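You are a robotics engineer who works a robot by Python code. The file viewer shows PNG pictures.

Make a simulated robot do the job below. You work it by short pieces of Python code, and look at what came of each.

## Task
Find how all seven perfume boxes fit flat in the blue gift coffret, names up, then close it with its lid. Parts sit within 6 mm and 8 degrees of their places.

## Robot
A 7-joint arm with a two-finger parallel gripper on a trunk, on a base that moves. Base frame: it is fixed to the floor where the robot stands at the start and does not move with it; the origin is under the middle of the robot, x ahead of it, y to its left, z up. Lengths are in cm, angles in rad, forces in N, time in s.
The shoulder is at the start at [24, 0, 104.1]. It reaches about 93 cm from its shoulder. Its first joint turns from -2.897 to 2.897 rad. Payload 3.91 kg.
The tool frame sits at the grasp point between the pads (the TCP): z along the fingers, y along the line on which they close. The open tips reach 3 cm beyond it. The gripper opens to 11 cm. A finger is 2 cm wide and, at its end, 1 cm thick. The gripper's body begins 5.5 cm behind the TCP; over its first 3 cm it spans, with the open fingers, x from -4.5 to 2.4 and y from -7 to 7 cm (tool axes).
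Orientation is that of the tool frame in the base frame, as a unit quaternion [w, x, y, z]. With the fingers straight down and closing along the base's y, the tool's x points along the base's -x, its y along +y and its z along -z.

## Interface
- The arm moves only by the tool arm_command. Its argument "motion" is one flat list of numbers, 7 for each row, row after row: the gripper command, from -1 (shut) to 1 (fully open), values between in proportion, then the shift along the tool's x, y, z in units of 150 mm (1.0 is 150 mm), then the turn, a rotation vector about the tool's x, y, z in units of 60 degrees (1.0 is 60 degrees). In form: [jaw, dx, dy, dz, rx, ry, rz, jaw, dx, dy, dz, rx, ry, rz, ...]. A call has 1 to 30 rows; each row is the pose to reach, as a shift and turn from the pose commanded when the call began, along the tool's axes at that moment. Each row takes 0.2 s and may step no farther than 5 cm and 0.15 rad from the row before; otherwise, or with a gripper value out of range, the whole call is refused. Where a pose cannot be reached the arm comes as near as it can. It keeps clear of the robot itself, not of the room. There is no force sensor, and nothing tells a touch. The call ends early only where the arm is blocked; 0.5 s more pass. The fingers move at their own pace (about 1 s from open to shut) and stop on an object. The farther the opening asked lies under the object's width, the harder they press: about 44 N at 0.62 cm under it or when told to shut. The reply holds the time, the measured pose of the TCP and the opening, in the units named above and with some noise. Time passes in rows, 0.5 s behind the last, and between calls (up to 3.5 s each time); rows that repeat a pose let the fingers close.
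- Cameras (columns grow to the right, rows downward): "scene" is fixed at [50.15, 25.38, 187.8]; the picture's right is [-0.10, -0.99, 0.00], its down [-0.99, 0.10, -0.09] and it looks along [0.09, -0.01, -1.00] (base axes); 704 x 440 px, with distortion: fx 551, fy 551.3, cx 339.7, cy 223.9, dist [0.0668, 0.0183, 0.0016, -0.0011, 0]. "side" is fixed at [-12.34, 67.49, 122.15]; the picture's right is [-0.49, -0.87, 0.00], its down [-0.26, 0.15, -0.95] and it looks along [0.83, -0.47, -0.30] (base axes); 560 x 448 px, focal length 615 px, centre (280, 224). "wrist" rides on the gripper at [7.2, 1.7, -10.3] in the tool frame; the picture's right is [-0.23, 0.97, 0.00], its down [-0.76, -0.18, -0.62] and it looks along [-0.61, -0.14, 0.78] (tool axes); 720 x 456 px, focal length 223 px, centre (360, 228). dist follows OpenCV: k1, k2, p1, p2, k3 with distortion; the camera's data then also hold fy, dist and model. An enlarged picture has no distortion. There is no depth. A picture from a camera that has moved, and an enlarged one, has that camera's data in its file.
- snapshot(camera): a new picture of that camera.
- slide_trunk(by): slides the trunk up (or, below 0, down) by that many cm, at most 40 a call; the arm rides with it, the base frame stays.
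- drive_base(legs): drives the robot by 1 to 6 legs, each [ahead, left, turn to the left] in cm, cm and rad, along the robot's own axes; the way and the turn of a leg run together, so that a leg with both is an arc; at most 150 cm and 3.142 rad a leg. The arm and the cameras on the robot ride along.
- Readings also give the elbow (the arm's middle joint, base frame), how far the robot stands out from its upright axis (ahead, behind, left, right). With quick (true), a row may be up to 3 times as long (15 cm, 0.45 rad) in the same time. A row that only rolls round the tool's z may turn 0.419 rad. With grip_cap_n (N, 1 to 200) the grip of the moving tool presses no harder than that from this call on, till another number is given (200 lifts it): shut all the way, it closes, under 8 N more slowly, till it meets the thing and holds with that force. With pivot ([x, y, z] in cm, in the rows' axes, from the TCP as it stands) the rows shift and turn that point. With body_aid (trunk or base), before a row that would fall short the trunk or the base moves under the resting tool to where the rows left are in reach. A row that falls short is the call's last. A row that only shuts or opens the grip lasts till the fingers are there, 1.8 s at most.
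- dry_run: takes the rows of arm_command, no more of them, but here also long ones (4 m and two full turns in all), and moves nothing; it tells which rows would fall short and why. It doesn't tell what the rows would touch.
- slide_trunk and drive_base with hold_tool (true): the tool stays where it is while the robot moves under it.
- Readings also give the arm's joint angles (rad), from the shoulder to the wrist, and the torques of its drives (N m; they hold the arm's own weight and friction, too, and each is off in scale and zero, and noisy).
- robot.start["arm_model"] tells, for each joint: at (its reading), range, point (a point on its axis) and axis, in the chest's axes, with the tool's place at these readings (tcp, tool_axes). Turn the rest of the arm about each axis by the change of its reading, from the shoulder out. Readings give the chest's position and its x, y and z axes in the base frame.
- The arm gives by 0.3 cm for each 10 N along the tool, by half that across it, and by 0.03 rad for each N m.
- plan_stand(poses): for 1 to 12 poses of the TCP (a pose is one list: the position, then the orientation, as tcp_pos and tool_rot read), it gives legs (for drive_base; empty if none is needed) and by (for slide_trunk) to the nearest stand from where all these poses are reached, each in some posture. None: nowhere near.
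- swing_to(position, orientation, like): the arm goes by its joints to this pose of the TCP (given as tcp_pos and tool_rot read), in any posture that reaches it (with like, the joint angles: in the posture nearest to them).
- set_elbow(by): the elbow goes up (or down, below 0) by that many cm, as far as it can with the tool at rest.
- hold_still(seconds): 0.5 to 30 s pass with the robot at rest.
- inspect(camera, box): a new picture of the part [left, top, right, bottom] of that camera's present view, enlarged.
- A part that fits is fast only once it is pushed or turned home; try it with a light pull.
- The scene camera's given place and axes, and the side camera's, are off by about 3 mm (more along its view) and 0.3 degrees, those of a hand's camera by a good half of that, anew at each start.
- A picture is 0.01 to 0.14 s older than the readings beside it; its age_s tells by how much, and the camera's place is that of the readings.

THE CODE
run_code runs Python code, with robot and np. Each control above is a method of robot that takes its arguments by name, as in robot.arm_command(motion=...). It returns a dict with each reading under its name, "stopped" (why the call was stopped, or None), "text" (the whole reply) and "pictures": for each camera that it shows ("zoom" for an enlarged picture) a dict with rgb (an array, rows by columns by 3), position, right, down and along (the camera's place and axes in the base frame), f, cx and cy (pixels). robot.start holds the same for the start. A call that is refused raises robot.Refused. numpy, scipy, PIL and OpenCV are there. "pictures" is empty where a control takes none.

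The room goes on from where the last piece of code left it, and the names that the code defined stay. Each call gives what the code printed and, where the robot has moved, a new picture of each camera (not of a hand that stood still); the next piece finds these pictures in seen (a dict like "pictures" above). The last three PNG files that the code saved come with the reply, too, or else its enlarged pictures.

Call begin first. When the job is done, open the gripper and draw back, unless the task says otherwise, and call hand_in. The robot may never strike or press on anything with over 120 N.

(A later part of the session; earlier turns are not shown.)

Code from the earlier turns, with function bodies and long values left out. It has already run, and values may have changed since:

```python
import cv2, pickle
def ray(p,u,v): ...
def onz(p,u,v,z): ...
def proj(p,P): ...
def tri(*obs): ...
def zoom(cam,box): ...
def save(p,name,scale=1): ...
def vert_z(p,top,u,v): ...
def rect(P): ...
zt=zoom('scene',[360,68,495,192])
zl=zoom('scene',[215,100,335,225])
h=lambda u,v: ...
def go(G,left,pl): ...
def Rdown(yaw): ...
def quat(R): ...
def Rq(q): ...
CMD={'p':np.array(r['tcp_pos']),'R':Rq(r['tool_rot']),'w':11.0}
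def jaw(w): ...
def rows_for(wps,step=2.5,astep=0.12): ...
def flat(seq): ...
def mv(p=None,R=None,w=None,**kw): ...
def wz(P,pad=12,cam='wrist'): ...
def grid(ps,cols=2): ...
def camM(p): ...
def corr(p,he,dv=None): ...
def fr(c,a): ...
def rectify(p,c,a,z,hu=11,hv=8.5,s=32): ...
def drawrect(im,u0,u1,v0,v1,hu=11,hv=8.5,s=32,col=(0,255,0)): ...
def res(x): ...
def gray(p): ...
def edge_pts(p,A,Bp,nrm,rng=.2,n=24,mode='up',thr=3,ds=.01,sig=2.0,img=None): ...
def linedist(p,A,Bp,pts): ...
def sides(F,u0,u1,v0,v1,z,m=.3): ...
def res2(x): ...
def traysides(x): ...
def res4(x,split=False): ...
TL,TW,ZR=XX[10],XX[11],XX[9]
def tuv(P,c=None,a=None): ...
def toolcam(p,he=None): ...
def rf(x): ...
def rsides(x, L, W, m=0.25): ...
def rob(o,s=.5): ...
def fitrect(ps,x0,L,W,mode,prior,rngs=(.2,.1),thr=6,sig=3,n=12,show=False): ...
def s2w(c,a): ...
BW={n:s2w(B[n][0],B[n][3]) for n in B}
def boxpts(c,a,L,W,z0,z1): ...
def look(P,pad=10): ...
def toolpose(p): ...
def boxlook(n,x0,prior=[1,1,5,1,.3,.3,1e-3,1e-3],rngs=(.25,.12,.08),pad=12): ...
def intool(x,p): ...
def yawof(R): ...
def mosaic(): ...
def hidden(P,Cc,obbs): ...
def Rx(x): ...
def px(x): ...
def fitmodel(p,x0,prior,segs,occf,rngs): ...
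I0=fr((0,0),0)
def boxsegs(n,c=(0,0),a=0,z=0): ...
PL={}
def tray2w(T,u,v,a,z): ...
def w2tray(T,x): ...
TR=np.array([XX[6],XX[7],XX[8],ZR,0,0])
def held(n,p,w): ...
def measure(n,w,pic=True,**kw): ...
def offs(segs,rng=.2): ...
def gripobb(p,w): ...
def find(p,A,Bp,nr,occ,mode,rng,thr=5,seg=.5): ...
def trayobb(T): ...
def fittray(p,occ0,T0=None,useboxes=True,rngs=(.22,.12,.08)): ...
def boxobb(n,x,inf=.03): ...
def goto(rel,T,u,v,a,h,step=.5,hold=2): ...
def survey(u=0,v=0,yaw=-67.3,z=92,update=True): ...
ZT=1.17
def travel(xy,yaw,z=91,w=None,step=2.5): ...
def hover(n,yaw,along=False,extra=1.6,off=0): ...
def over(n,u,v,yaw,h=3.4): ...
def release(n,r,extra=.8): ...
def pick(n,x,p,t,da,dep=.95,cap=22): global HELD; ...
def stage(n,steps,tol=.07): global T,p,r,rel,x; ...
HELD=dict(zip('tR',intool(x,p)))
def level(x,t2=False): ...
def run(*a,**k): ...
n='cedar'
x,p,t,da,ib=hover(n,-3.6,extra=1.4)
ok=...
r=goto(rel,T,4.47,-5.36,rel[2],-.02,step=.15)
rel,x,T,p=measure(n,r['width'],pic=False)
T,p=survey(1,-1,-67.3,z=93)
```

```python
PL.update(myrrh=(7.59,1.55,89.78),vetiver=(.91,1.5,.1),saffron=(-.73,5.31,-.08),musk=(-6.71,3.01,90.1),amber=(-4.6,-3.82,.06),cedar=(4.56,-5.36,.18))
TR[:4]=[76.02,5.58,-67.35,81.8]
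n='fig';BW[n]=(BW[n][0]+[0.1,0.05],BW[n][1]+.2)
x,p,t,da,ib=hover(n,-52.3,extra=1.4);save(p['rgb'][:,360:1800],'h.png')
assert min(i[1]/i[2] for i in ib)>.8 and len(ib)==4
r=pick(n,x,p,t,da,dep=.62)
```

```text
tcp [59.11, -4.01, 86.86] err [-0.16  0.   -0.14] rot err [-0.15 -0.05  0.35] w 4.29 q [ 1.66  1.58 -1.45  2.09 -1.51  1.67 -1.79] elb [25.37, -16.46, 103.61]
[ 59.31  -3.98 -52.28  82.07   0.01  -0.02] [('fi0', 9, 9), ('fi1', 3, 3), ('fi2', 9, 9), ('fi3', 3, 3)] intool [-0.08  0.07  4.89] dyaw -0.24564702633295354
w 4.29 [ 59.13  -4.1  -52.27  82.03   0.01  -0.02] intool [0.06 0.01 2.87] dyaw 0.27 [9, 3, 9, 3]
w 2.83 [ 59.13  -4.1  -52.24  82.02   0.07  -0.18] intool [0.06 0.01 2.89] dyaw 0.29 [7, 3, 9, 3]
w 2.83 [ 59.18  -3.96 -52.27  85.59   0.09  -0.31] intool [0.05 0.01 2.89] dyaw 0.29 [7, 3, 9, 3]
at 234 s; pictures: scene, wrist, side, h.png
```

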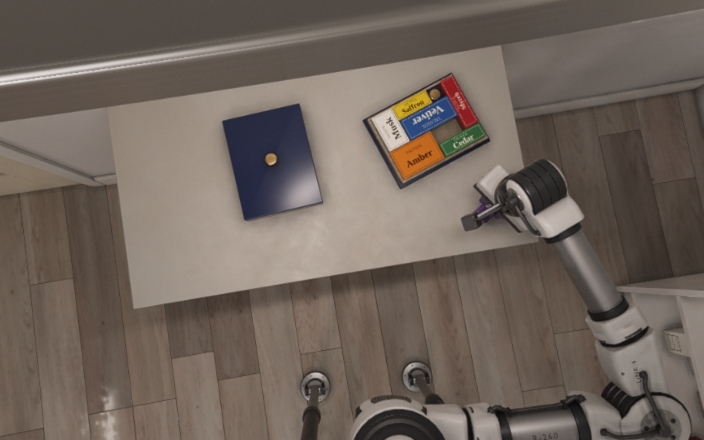

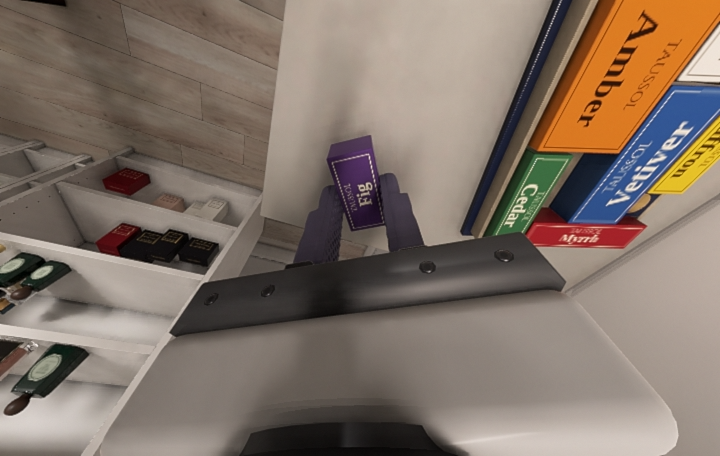

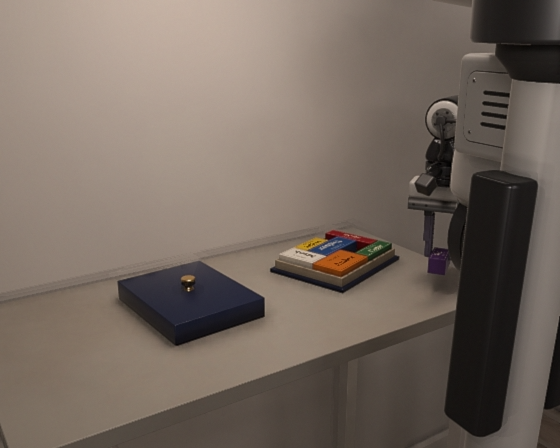

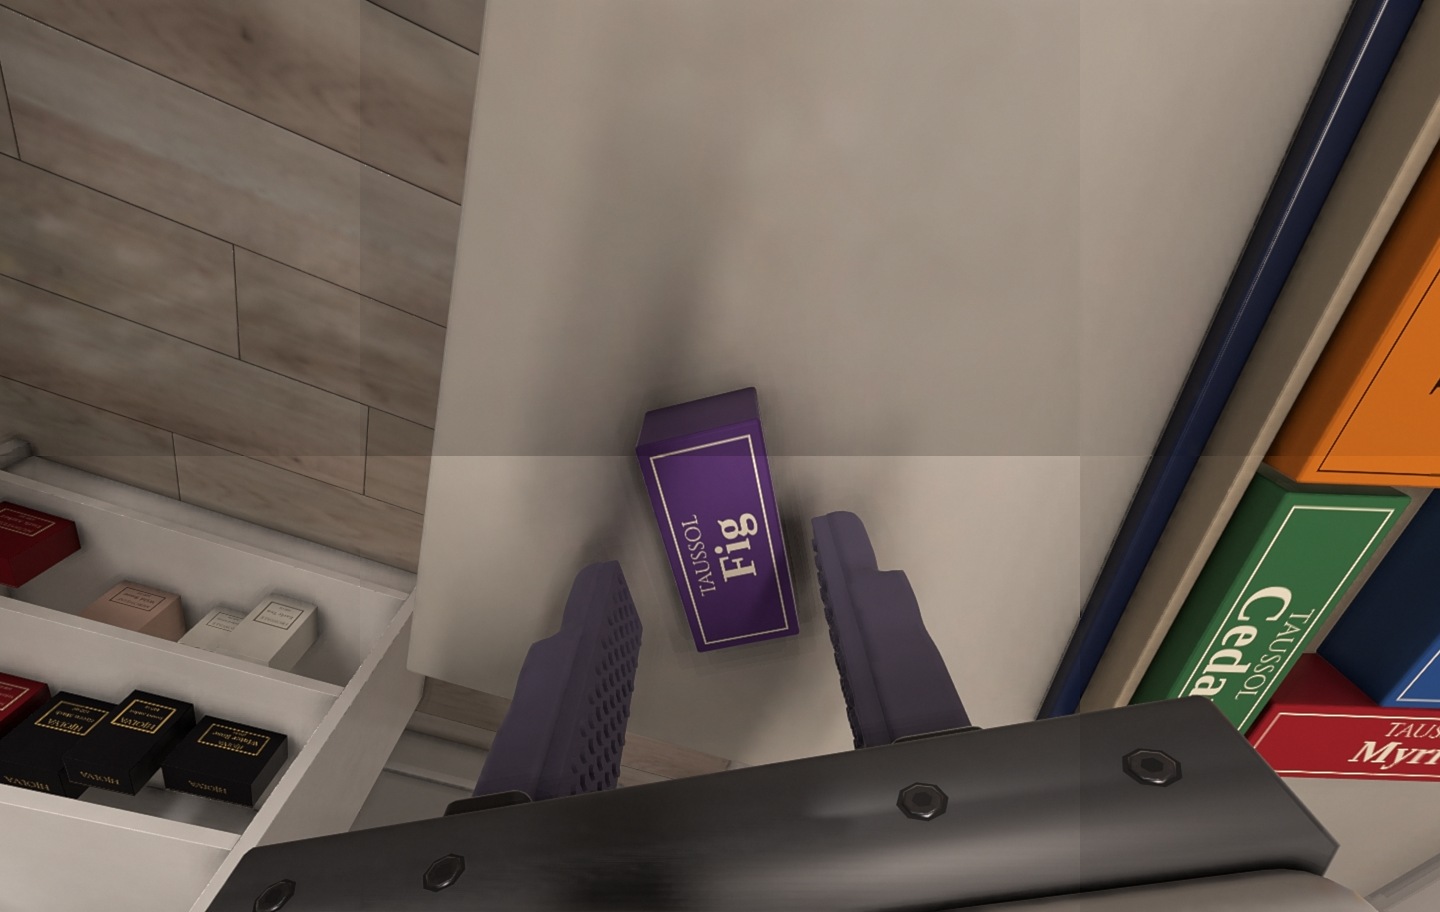

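```python
r,rel,x,T,p=over(n,2.97,-2.3,-67.6,h=3.6)
ok=stage(n,[(2.97,-2.3,0,3.0,.05,.05)])
```

```text
tcp [74.98, 1.65, 89.47] err [-0.08 -0.25  0.01] rot err [-0.06 -0.1   0.28] w 2.83 q [ 1.19  1.7  -1.51  1.66 -1.44  1.62 -1.49] elb [41.18, -11.38, 107.78]
box in tray u,v,yaw [ 2.99 -2.46  0.24] bottom over floor 3.68 tilt [ 0.27 -0.15] intool [0.06 0.01 2.89] | tray [ 75.99   5.56 -67.34  81.78  -0.    -0.23] sig [0.   0.   0.03 0.01]
[('fi0', 7, 7), ('fi1', 3, 3), ('fi2', 9, 9), ('fi3', 3, 3)] [('T0', 1, 4), ('O0', 5, 5), ('P2', 19, 19), ('my0', 8, 8), ('my1', 3, 3), ('my2', 7, 7), ('ve0', 18, 18), ('ve1', 2, 2), ('ve2', 13, 13), ('ve3', 6, 6), ('sa0', 12, 12), ('sa1', 3, 3), ('sa2', 12, 12), ('sa3', 3, 3), ('mu2', 12, 12), ('mu3', 2, 2), ('am0', 11, 11), ('am1', 9, 9), ('am2', 13, 13), ('ce2', 6, 6), ('ce3', 3, 3)]
box in tray u,v,yaw [ 2.86 -2.26  0.24] bottom over floor 2.93 tilt [ 0.31 -0.07] intool [0.05 0.01 2.89] | tray [ 76.01   5.67 -67.5   81.84  -0.    -0.21] sig [0.   0.   0.03 0.01]
[('fi0', 7, 7), ('fi1', 3, 3), ('fi2', 9, 9), ('fi3', 3, 3)] [('T0', 0, 4), ('O0', 5, 5), ('my0', 7, 7), ('my1', 3, 3), ('my2', 9, 9), ('ve0', 18, 18), ('ve1', 2, 2), ('ve2', 12, 12), ('ve3', 6, 6), ('sa0', 12, 12), ('sa1', 3, 3), ('sa2', 12, 12), ('sa3', 3, 3), ('mu2', 12, 12), ('mu3', 2, 2), ('am0', 11, 11), ('am1', 9, 9), ('am2', 14, 14), ('ce2', 6, 6), ('ce3', 3, 3)]
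box in tray u,v,yaw [ 3.02 -2.23  0.24] bottom over floor 2.92 tilt [ 0.28 -0.12] intool [0.05 0.01 2.89] | tray [ 76.02   5.59 -67.4   81.83  -0.01  -0.25] sig [0.   0.   0.03 0.01]
[('fi0', 7, 7), ('fi1', 3, 3), ('fi2', 9, 9), ('fi3', 3, 3)] [('T0', 0, 4), ('O0', 5, 5), ('my0', 8, 8), ('my1', 3, 3), ('my2', 9, 9), ('ve0', 18, 18), ('ve1', 2, 2), ('ve2', 13, 13), ('ve3', 6, 6), ('sa0', 12, 12), ('sa1', 3, 3), ('sa2', 12, 12), ('sa3', 3, 3), ('mu2', 12, 12), ('mu3', 2, 2), ('am0', 11, 11), ('am1', 9, 9), ('am2', 13, 13), ('ce2', 6, 6), ('ce3', 3, 3)]
box in tray u,v,yaw [ 2.98 -2.32  0.23] bottom over floor 3.01 tilt [ 0.28 -0.07] intool [0.05 0.01 2.89] | tray [ 75.99   5.51 -67.34  81.78  -0.02  -0.21] sig [0.   0.   0.03 0.01]
[('fi0', 7, 7), ('fi1', 3, 3), ('fi2', 9, 9), ('fi3', 3, 3)] [('T0', 1, 4), ('O0', 5, 5), ('my0', 8, 8), ('my1', 3, 3), ('my2', 10, 10), ('ve0', 18, 18), ('ve1', 2, 2), ('ve2', 13, 13), ('ve3', 6, 6), ('sa0', 12, 12), ('sa1', 3, 3), ('sa2', 12, 12), ('sa3', 3, 3), ('mu2', 12, 12), ('mu3', 2, 2), ('am0', 11, 11), ('am1', 9, 9), ('am2', 13, 13), ('ce2', 6, 6), ('ce3', 3, 3)]
at 241 s; pictures: scene, wrist, side, m.png
```

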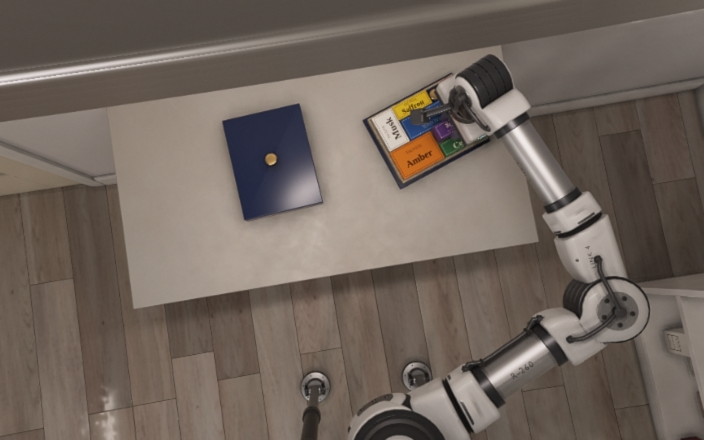

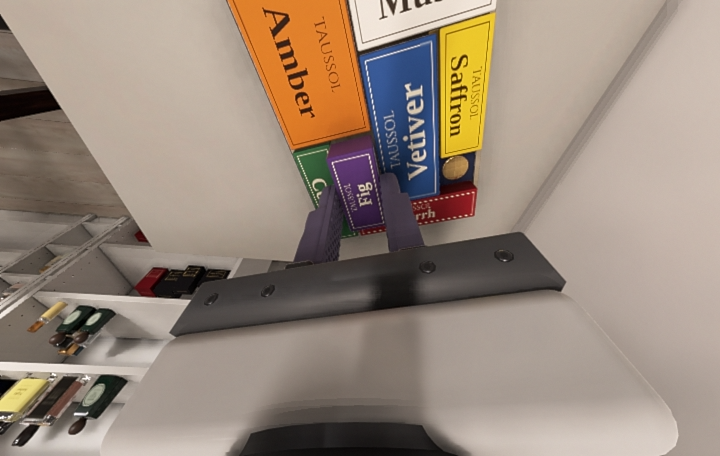

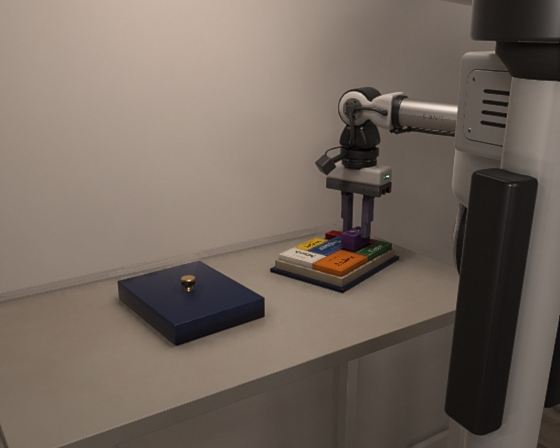

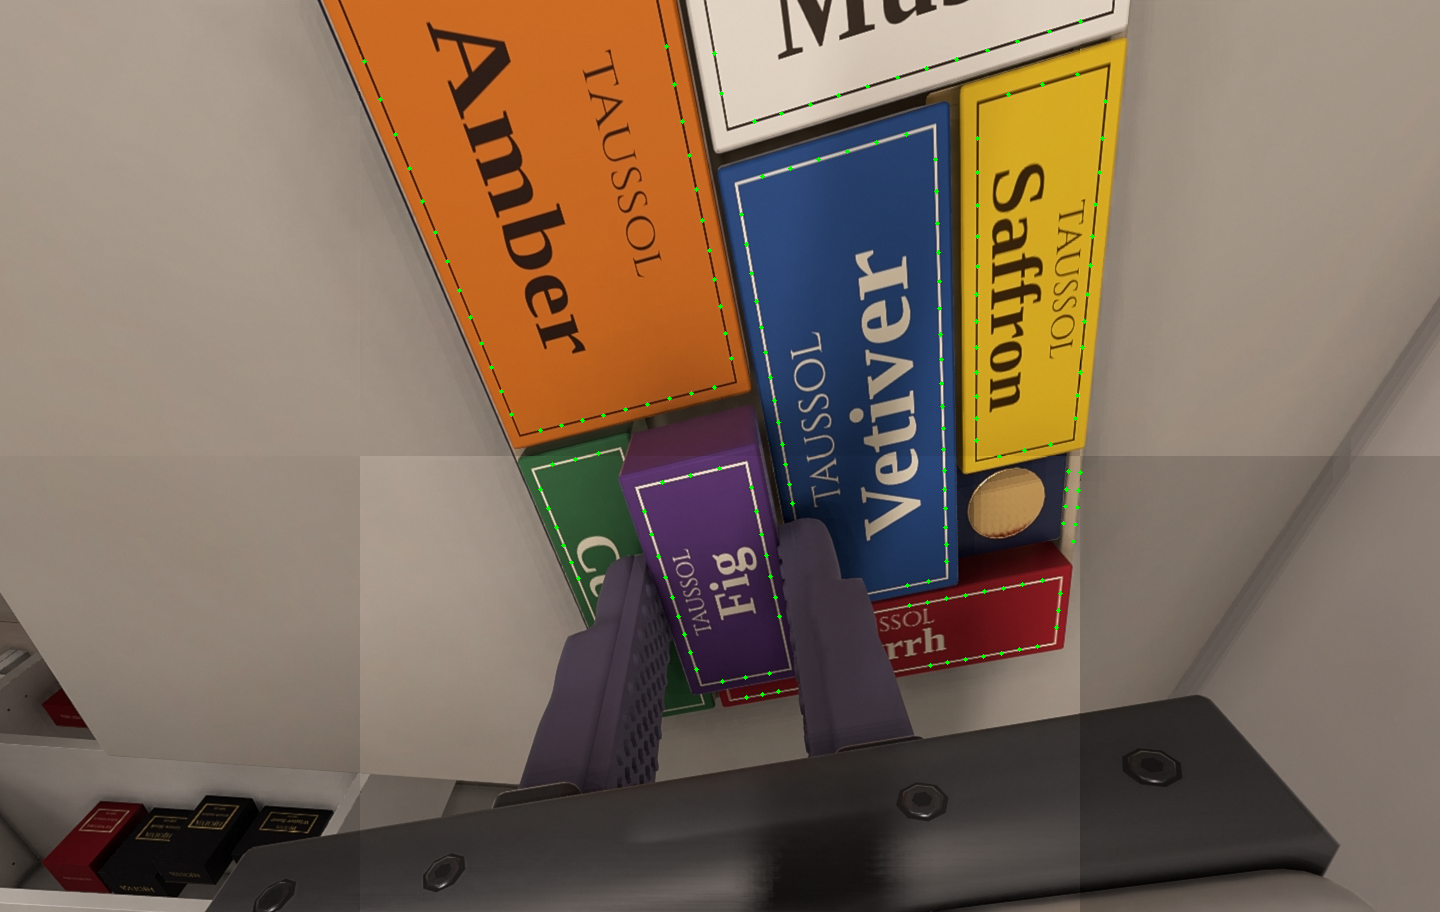

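```python
r=mv(p=CMD['p']+[0,0,-.65],step=.2,hold=2,verbose=False);rel,x,T,p=measure(n,r['width'],pic=False)
if rel[3]-ZT<2.58 and abs(intool(x,p)[0]-HELD['t']).max()<.04:
    ok=stage(n,[(2.98,-2.3,0,1.5),(2.99,-2.28,0,.72)])
```

```text
box in tray u,v,yaw [ 3.   -2.22  0.23] bottom over floor 2.34 tilt [ 0.27 -0.08] intool [0.05 0.01 2.89] | tray [ 76.     5.58 -67.31  81.79  -0.03  -0.22] sig [0.   0.   0.03 0.01]
box in tray u,v,yaw [ 2.98 -2.31  0.23] bottom over floor 1.61 tilt [ 0.2  -0.15] intool [0.05 0.01 2.89] | tray [ 75.91   5.51 -67.41  81.76  -0.07  -0.26] sig [0.   0.   0.03 0.01]
box in tray u,v,yaw [ 3.   -2.31  0.23] bottom over floor 0.65 tilt [ 0.23 -0.01] intool [0.05 0.01 2.89] | tray [ 75.99   5.56 -67.35  81.83  -0.07  -0.16] sig [0.   0.   0.02 0.01]
[('fi0', 7, 7), ('fi1', 3, 3), ('fi2', 9, 9), ('fi3', 3, 3)] [('T0', 0, 4), ('O0', 5, 5), ('my0', 8, 8), ('my1', 3, 3), ('my2', 10, 10), ('my3', 3, 3), ('ve0', 18, 18), ('ve1', 2, 2), ('ve2', 11, 11), ('ve3', 6, 6), ('sa0', 12, 12), ('sa1', 3, 3), ('sa2', 12, 12), ('sa3', 3, 3), ('mu2', 9, 9), ('mu3', 2, 2), ('am0', 10, 10), ('am1', 9, 9), ('am2', 13, 13), ('ce0', 7, 7), ('ce2', 4, 4), ('ce3', 3, 3)]
at 244 s; pictures: scene, wrist, side, m.png
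```

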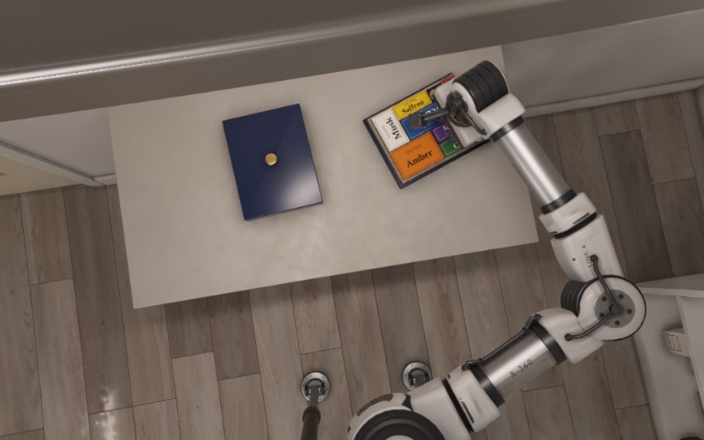

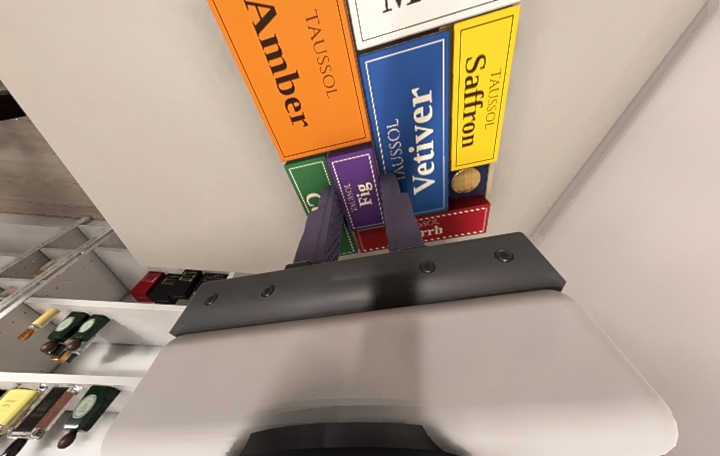

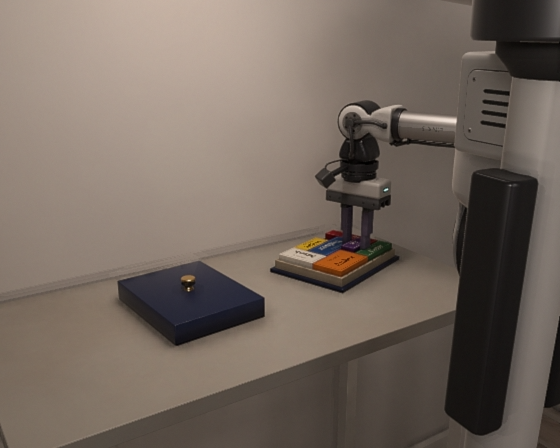

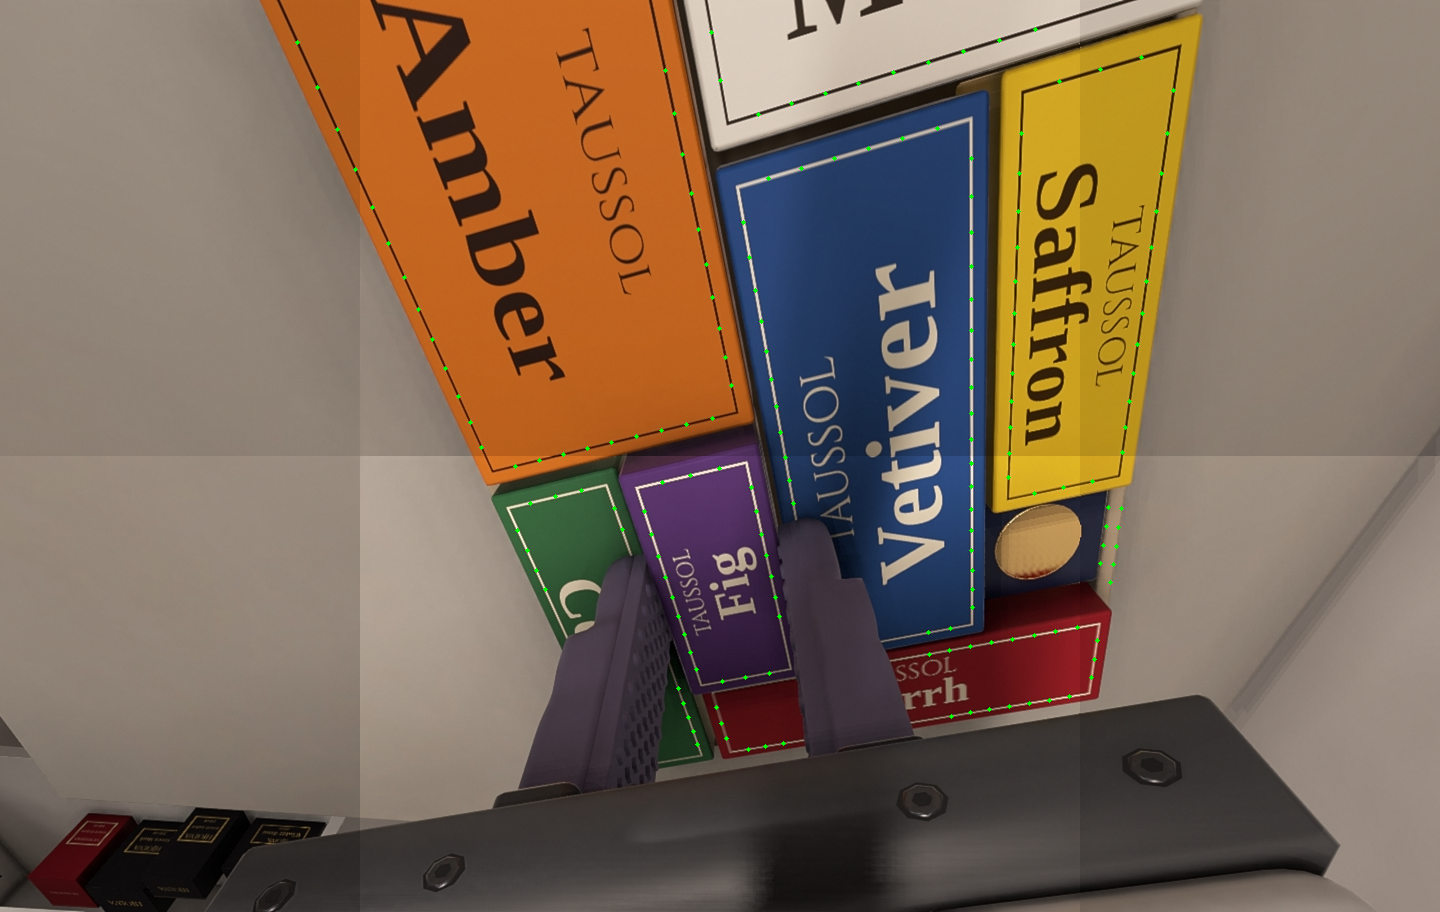

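```python
r=mv(w=3.4,hold=5,verbose=False)
mv(p=CMD['p']+[0,0,2.2],step=.6,hold=0,verbose=False);PL[n]=(3.0,-2.3,.2)
T,p=survey(0,0,-67.3,z=95,update=False)
zs=zoom('side',[265,205,405,305]);save(zs,'a.png',2)
```

```text
tray [ 76.19   5.58 -67.29  81.67  -0.16   0.  ] [0.02 0.01 0.03 0.09] [('T0', 5, 5), ('T3', 13, 14), ('O0', 35, 35), ('O3', 20, 20), ('P0', 37, 37), ('P3', 23, 23)]
myrrh [ 7.62  1.5  89.72  1.34] tilt [0.41 0.02] sig [0.03 0.04 0.58 0.06] [18, 3, 18, 3]
vetiver [0.93 1.45 0.11 1.28] tilt [ 0.01 -0.3 ] sig [0.01 0.01 0.09 0.05] [18, 6, 18, 6]
saffron [-0.7   5.27 -0.12  1.23] tilt [-0.14 -0.34] sig [0.02 0.02 0.19 0.08] [12, 3, 12, 3]
musk [-6.7   2.97 90.09  1.27] tilt [ 0.05 -0.07] sig [0.01 0.01 0.11 0.03] [12, 6, 12, 6]
amber [-4.59 -3.87  0.01  1.28] tilt [-0.1  -0.05] sig [0.01 0.01 0.13 0.04] [15, 9, 15, 9]
cedar [ 4.59 -5.45  0.2   1.22] tilt [ 0.19 -0.32] sig [0.01 0.07 0.23 0.11] [15, 3, 15, 3]
fig [ 3.01 -2.37  0.19  1.2 ] tilt [ 0.05 -0.17] sig [0.01 0.06 0.31 0.11] [9, 3, 9, 3]
at 249 s; pictures: scene, wrist, side, s.png, a.png
```

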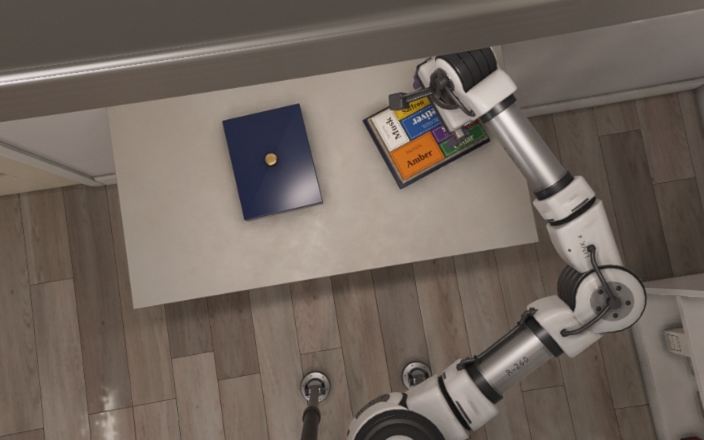

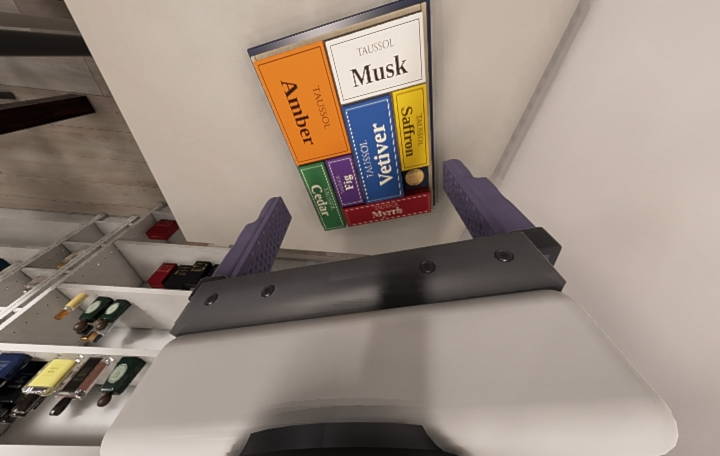

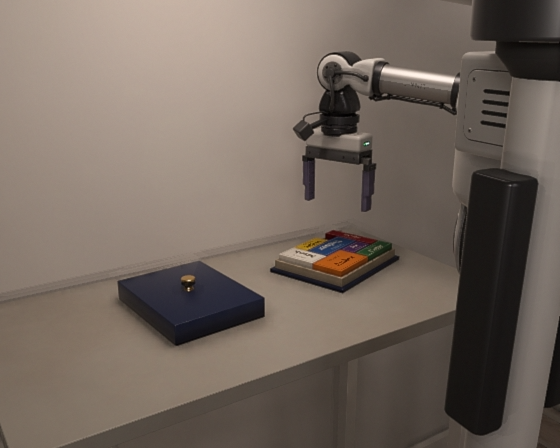

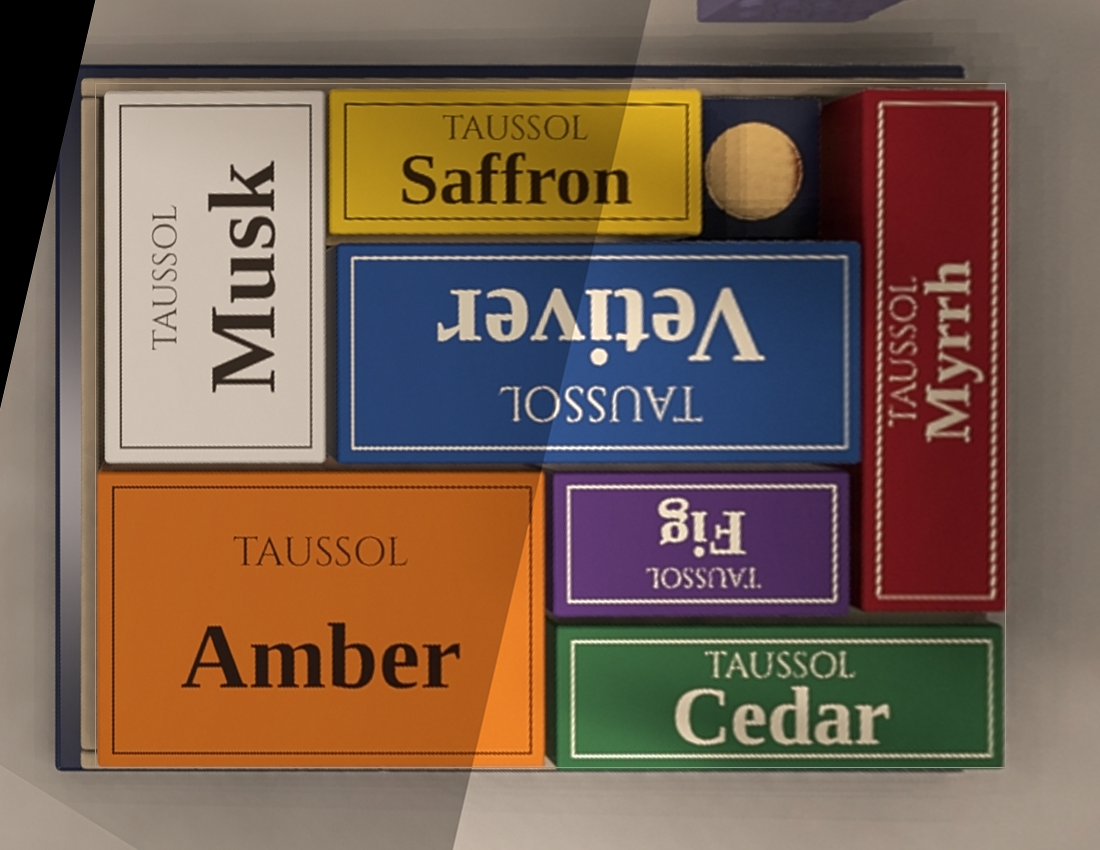

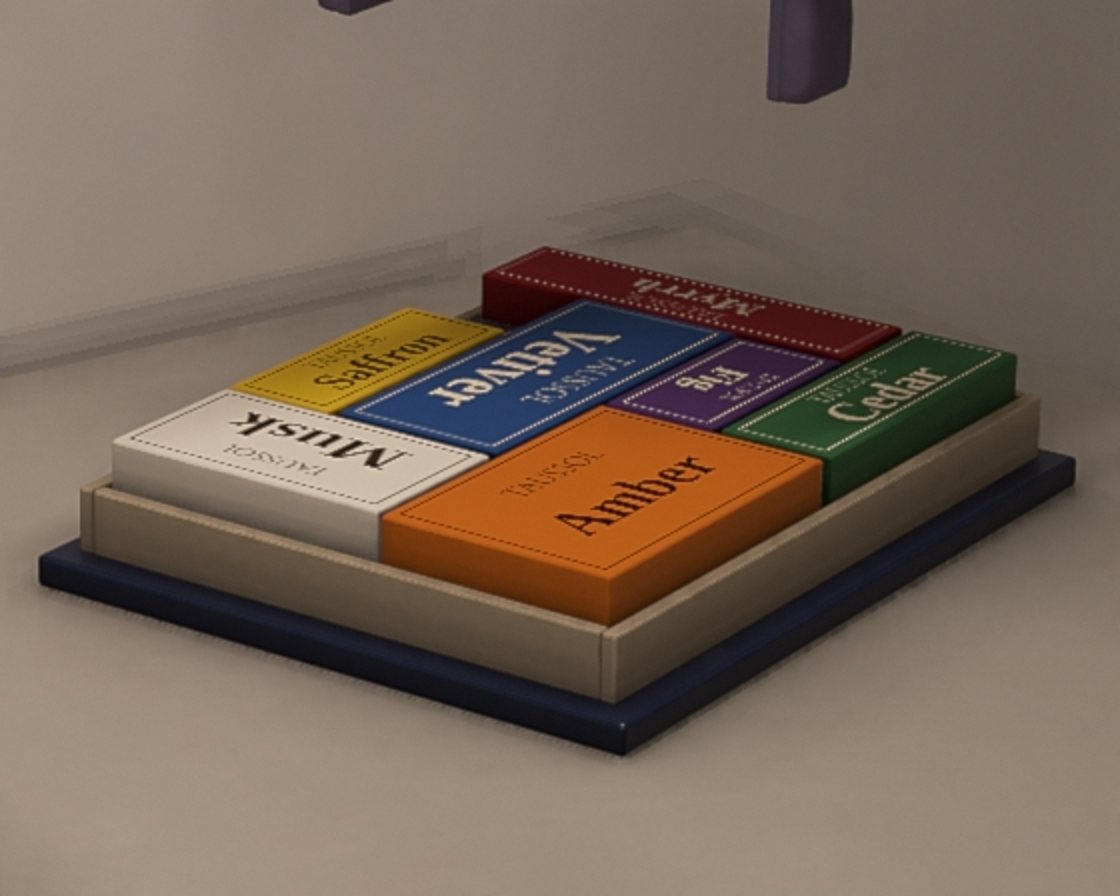

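```python
lc,la=s2w((73.53,36.1),7.37);lc=lc+[.1,-.15];print(lc,la)
LV=[]
for yaw,off in [(-82.4,(0,0)),(7.6,(0,0))]:
    travel(lc+off,yaw,z=96,w=11);r=mv(hold=2);LV.append(mosaic())
save(grid([rectify(q,lc,la,82.75,hu=12,hv=9.5,s=30) for q in LV]),'a.png')
ZSc=zoom('scene',[355,62,500,198]);ZSd=zoom('side',[262,200,408,300])
save(grid([ZSc,ZSd]),'b.png')
```

```text
[72.45 36.24] 7.65
tcp [72.52, 36.1, 95.95] err [ 0.07 -0.14 -0.05] rot err [-0.25  0.06 -0.06] w 10.97 q [ 0.57  1.88 -1.49  1.72 -1.25  1.6  -0.54] elb [55.31, 4.75, 114.44]
tcp [72.34, 36.22, 95.88] err [-0.11 -0.02 -0.12] rot err [ 0.24 -0.1  -0.03] w 10.97 q [ 0.56  1.76 -1.39  1.74 -1.35  1.71 -2.07] elb [56.3, 3.88, 110.31]
at 258 s; pictures: scene, wrist, side, a.png, b.png
```

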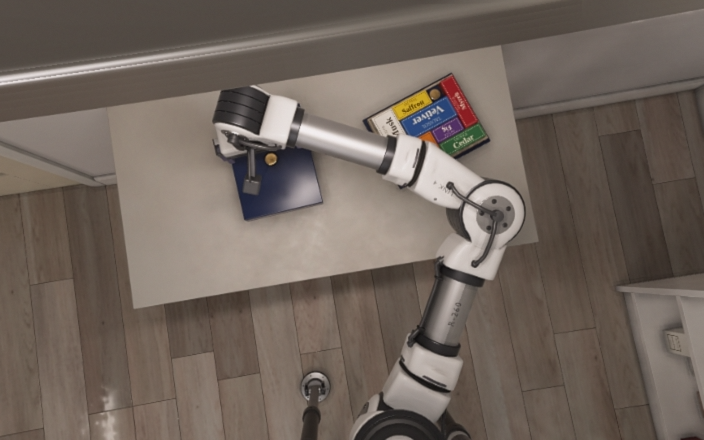

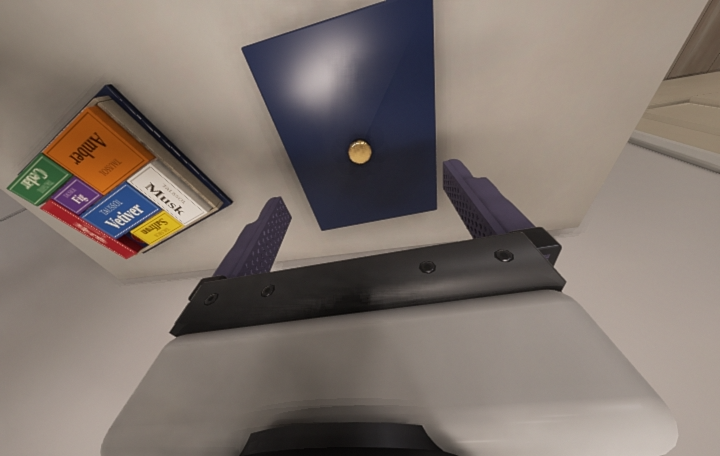

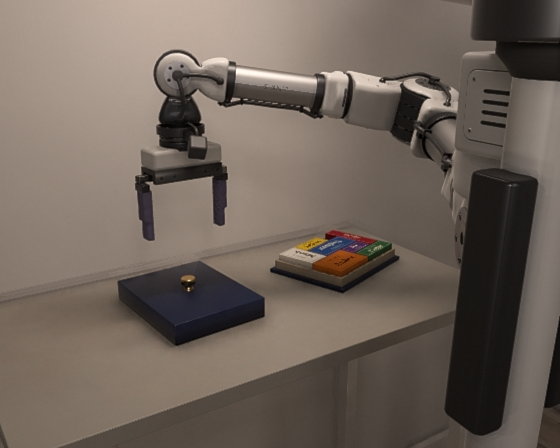

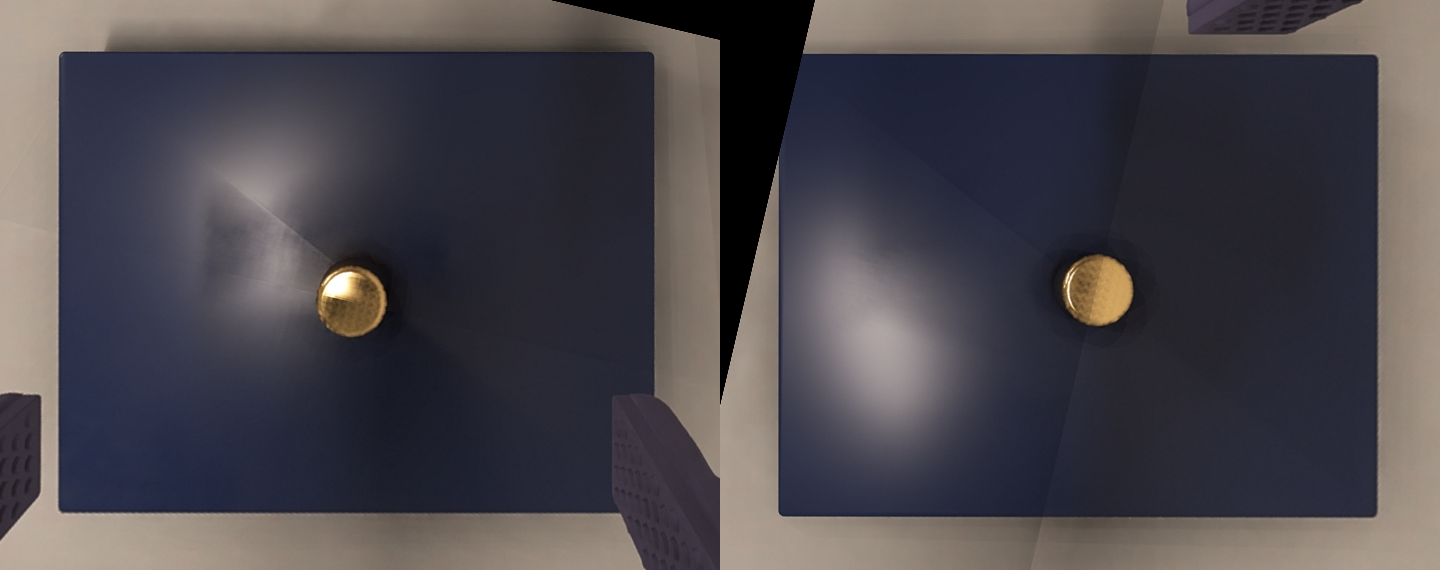

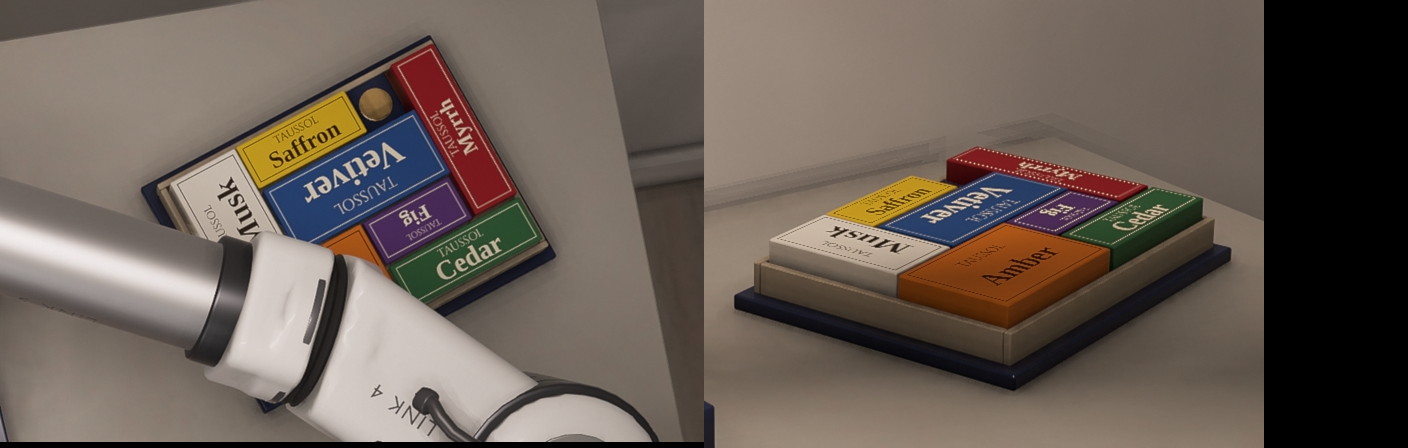

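```python
for q in LV:
    x,info,_=fitrect([q],[*lc,la,82.75,0,0],19.9,15.4,'up',[1,1,3,.3,.15,.15,.03,.03],rngs=(.3,.15,.08),thr=12,n=24);print(x,info)
x,info,_=fitrect([zl],[73.53,36.1,7.37,82.7,0,0],19.9,15.4,'up',[1,1,3,.001,.001,.001,1,1],rngs=(.15,.1),thr=12,n=24);print('scene',x,info)
print('knob',tri((LV[0],*proj(LV[0],fr(lc,la)(352/30-12,9.5-301/30,82.75))[0]),(LV[1],*proj(LV[1],fr(lc,la)(378.5/30-12,9.5-290/30,82.75))[0])))
Ts=np.array([77.06,5.23,-67.62,81.8,0,0])
psegs=[(A,Bp,nr,'up','P%d'%k) for k,(A,Bp,nr) in enumerate(sides(I0,-10.16,10.16,-7.9,7.9,-1.6,.5)) if k in(0,1)]
allsegs=sum([boxsegs(m,PL[m][:2],PL[m][2],ZT) for m in PL],[])
Tsc,it,st,_=fitmodel(ZSc,Ts,[1,1,2,.001,.001,.001],allsegs,lambda x,t:[],(.15,.1,.07));print('scene now',Tsc,it)
tsegs=[(A,Bp,nr,'up','T%d'%k) for k,(A,Bp,nr) in enumerate(sides(I0,-TL/2,TL/2,-TW/2,TW/2,0,.3))]+[(A,Bp,nr,'down','O%d'%k) for k,(A,Bp,nr) in enumerate(sides(I0,-TL/2-.375,TL/2+.375,-TW/2-.375,TW/2+.375,0,.5))]
print('scene start',fitmodel(zt,Ts,[1,1,2,.001,.001,.001],tsegs,lambda x,t:[],(.15,.1,.07))[:2])
zk=zoom('side',[140,240,240,320]);save(zk,'a.png',2)
```

```text
[72.3  36.32  7.62 82.7  -0.08 -0.01 19.9  15.4 ] [(0, 24, 24), (1, 18, 18), (2, 23, 23), (3, 24, 24)]
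[72.35 36.23  7.57 82.82  0.02 -0.04 19.91 15.39] [(0, 23, 23), (1, 24, 24), (2, 24, 24), (3, 17, 17)]
scene [73.49 36.09  7.44 82.7  -0.    0.   20.06 15.44] [(0, 24, 24), (1, 24, 24), (2, 24, 24), (3, 18, 24)]
knob (array([72.38, 36.27, 84.57]), [0.07, 0.07])
scene now [ 77.04   5.29 -67.62  81.8    0.    -0.  ] [('my0', 18, 18), ('my1', 3, 3), ('my2', 18, 18), ('my3', 3, 3), ('ve0', 18, 18), ('ve1', 6, 6), ('ve2', 18, 18), ('ve3', 6, 6), ('sa0', 12, 12), ('sa1', 3, 3), ('sa2', 12, 12), ('sa3', 3, 3), ('mu0', 7, 7), ('mu1', 6, 6), ('mu2', 10, 10), ('am0', 4, 4), ('am1', 4, 4), ('ce0', 15, 15), ('ce1', 3, 3), ('ce2', 15, 15), ('ce3', 3, 3), ('fi0', 9, 9), ('fi1', 3, 3), ('fi2', 9, 9), ('fi3', 3, 3)]
scene start (array([ 77.05,   5.28, -67.59,  81.8 ,   0.  ,  -0.  ]), [('T0', 35, 35), ('T1', 26, 26), ('T2', 35, 35), ('T3', 26, 26), ('O0', 35, 35), ('O1', 26, 26), ('O2', 35, 35), ('O3', 26, 26)])
at 258 s; pictures: a.png
```

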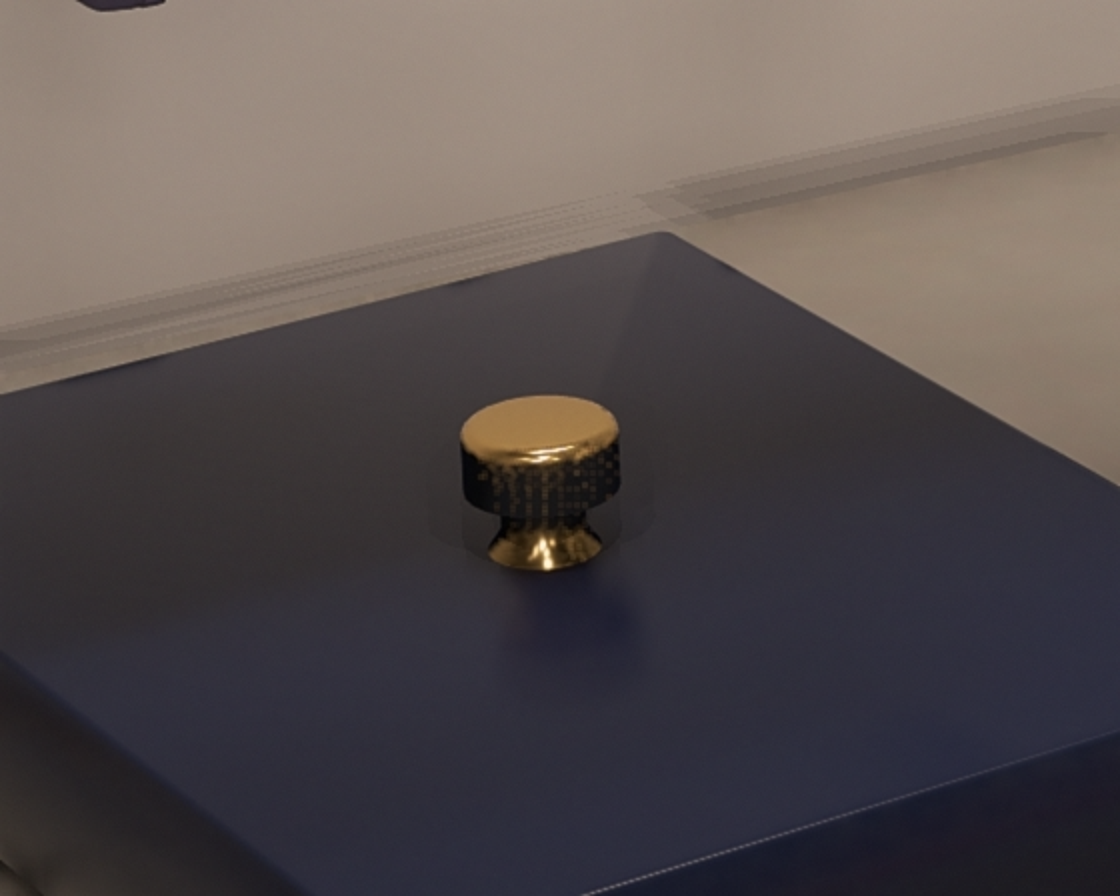

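```python
LL,LW=19.9,15.4
lsegs=[(A,Bp,nr,'up','L%d'%k) for k,(A,Bp,nr) in enumerate(sides(I0,-LL/2,LL/2,-LW/2,LW/2,0,.4))]
def lidw(x0,w,prior=[.5,.5,1,.3,.15,.15],rngs=(.3,.15,.08),pic=False):
    p=mosaic();x,ib,sb,ob=fitmodel(p,x0,prior,lsegs,lambda x,t:gripobb(p,w),rngs)
    print('lid',x,'intool',intool(x,p)[0],'dyaw %.2f'%((x[2]-yawof(toolpose(p)[1])+45)%90-45),ib,'sig',sb)
    if pic:
        im=p['rgb'].copy()
        for k,pts in ob:
            for u,v in pts: cv2.circle(im,(int(round(u)),int(round(v))),3,(0,255,0),-1)
        save(im,'m.png',.66)
    return x,p
xl=np.array([72.33,36.27,7.6,82.76,0,0])
r=mv(p=np.array([72.33,36.27,89.2]),R=Rdown(7.6),w=3.8,step=1.2,hold=3)
x,p=lidw(xl,r['width']);t=intool(x,p)[0]
assert abs(t[2]-6.44)<.35 and np.hypot(*t[:2])<.5
r=mv(p=CMD['p']+CMD['R']@[t[0],t[1],t[2]-3.9],step=.6,hold=2)
x,p=lidw(xl,r['width'],pic=True)
```

```text
tcp [72.31, 36.14, 89.09] err [-0.02 -0.13 -0.11] rot err [ 0.12 -0.11  0.08] w 6.02 q [ 0.57  1.68 -1.49  1.78 -1.45  1.63 -2.06] elb [56.9, 3.58, 106.92]
lid [72.34 36.11  7.67 82.78  0.01 -0.06] intool [0.01 0.08 6.32] dyaw -0.05 [('L0', 25, 25), ('L2', 22, 22), ('L3', 14, 14)] sig [0.   0.01 0.04 0.01 0.15 0.09]
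tcp [72.17, 36.12, 86.66] err [-0.14 -0.22 -0.12] rot err [-0.01  0.11 -0.03] w 3.81 q [ 0.57  1.65 -1.53  1.8  -1.49  1.59 -2.05] elb [56.77, 3.4, 106.0]
lid [72.44 36.15  7.62 82.78  0.02  0.03] intool [-0.08 -0.03  3.88] dyaw -0.01 [('L0', 26, 26), ('L2', 25, 25), ('L3', 12, 12)] sig [0.   0.01 0.04 0.01 0.15 0.07]
at 262 s; pictures: scene, wrist, side, m.png
```

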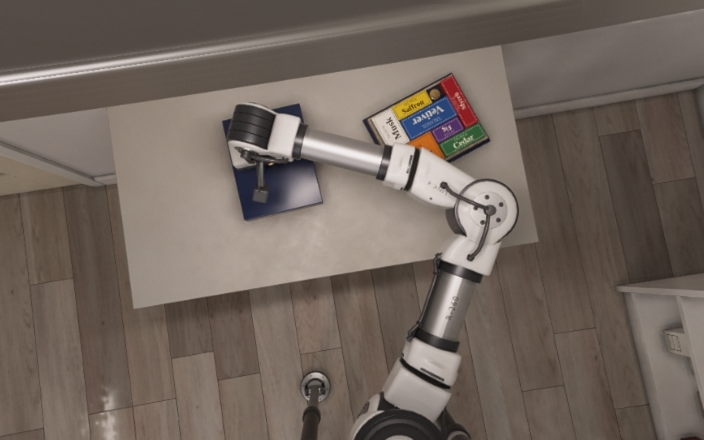

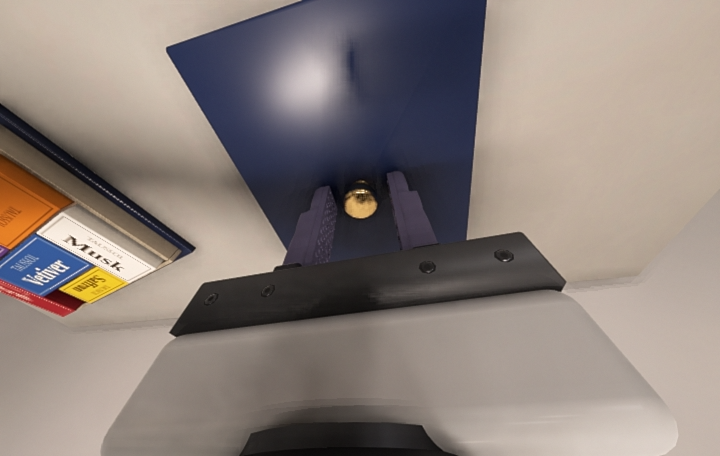

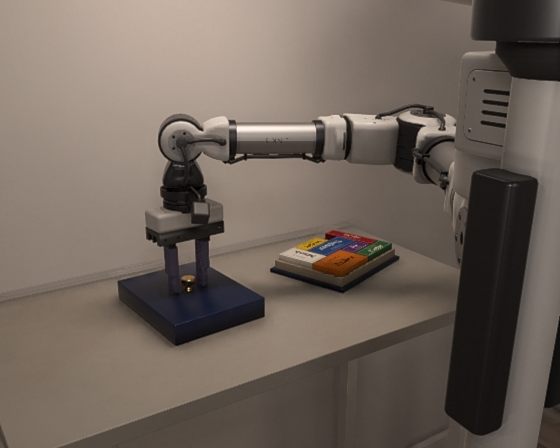

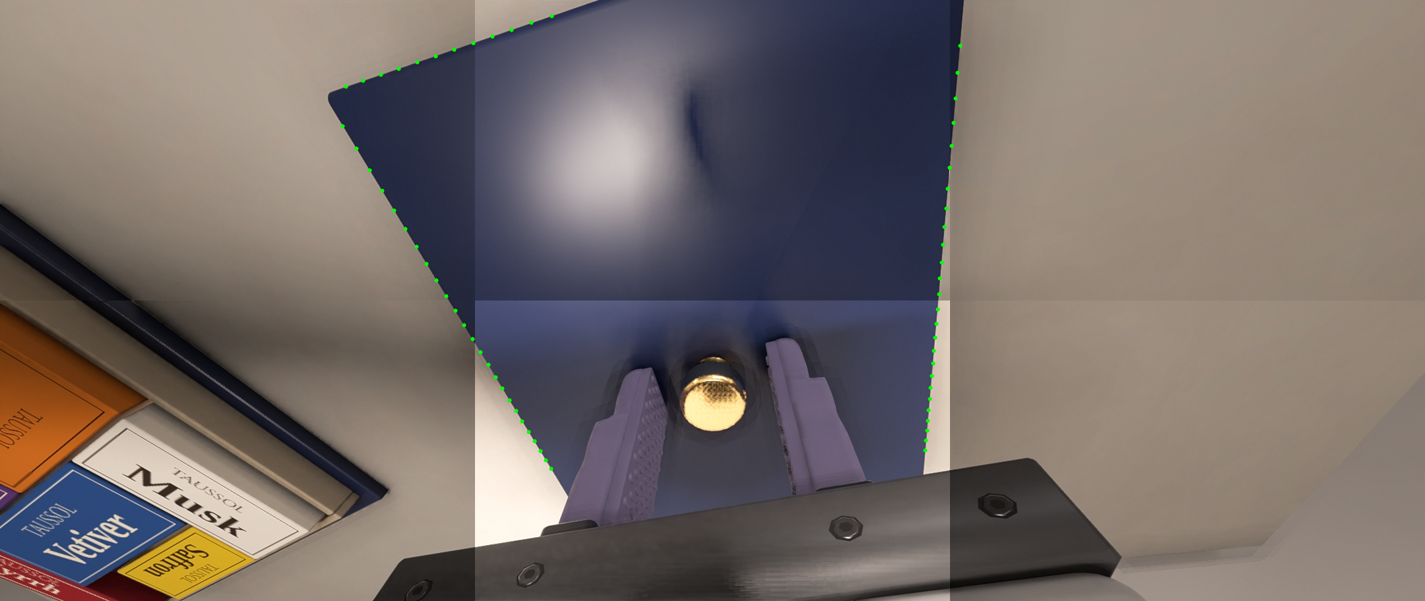

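```python
r=mv(w=0,hold=3,grip_cap_n=35)
x,p=lidw(xl,r['width'])
r=mv(p=CMD['p']+[0,0,1],step=.3,hold=0);r=mv(p=CMD['p']+[0,0,5],step=.8,hold=3)
x,p=lidw(xl+[0,0,0,6,0,0],r['width'],prior=[.5,.5,2,.3,.5,3],pic=True)
HELD=dict(zip('tR',intool(x,p)))
```

```text
tcp [72.17, 36.11, 86.66] err [-0.14 -0.23 -0.12] rot err [-0.01  0.11 -0.03] w 2.12 q [ 0.57  1.65 -1.53  1.8  -1.49  1.59 -2.05] elb [56.77, 3.4, 106.0]
lid [72.44 36.18  7.62 82.77  0.02  0.03] intool [-0.08  0.01  3.88] dyaw -0.01 [('L0', 26, 26), ('L2', 29, 29), ('L3', 12, 12)] sig [0.   0.01 0.03 0.01 0.15 0.06]
tcp [72.27, 36.31, 87.7] err [-0.04 -0.03 -0.08] rot err [-0.01  0.11 -0.03] w 2.12 q [ 0.57  1.66 -1.51  1.79 -1.47  1.61 -2.05] elb [56.89, 3.65, 106.55]
tcp [72.11, 36.29, 92.68] err [-0.2  -0.05 -0.1 ] rot err [-0.01  0.11 -0.03] w 2.12 q [ 0.57  1.72 -1.44  1.77 -1.39  1.67 -2.06] elb [56.71, 3.82, 109.08]
lid [72.26 36.34  7.55 88.84  0.12 -0.05] intool [-0.08  0.01  3.88] dyaw -0.01 [('L0', 26, 26), ('L2', 29, 29), ('L3', 12, 12)] sig [0.   0.03 0.03 0.01 0.37 0.07]
at 267 s; pictures: scene, wrist, side, m.png
```

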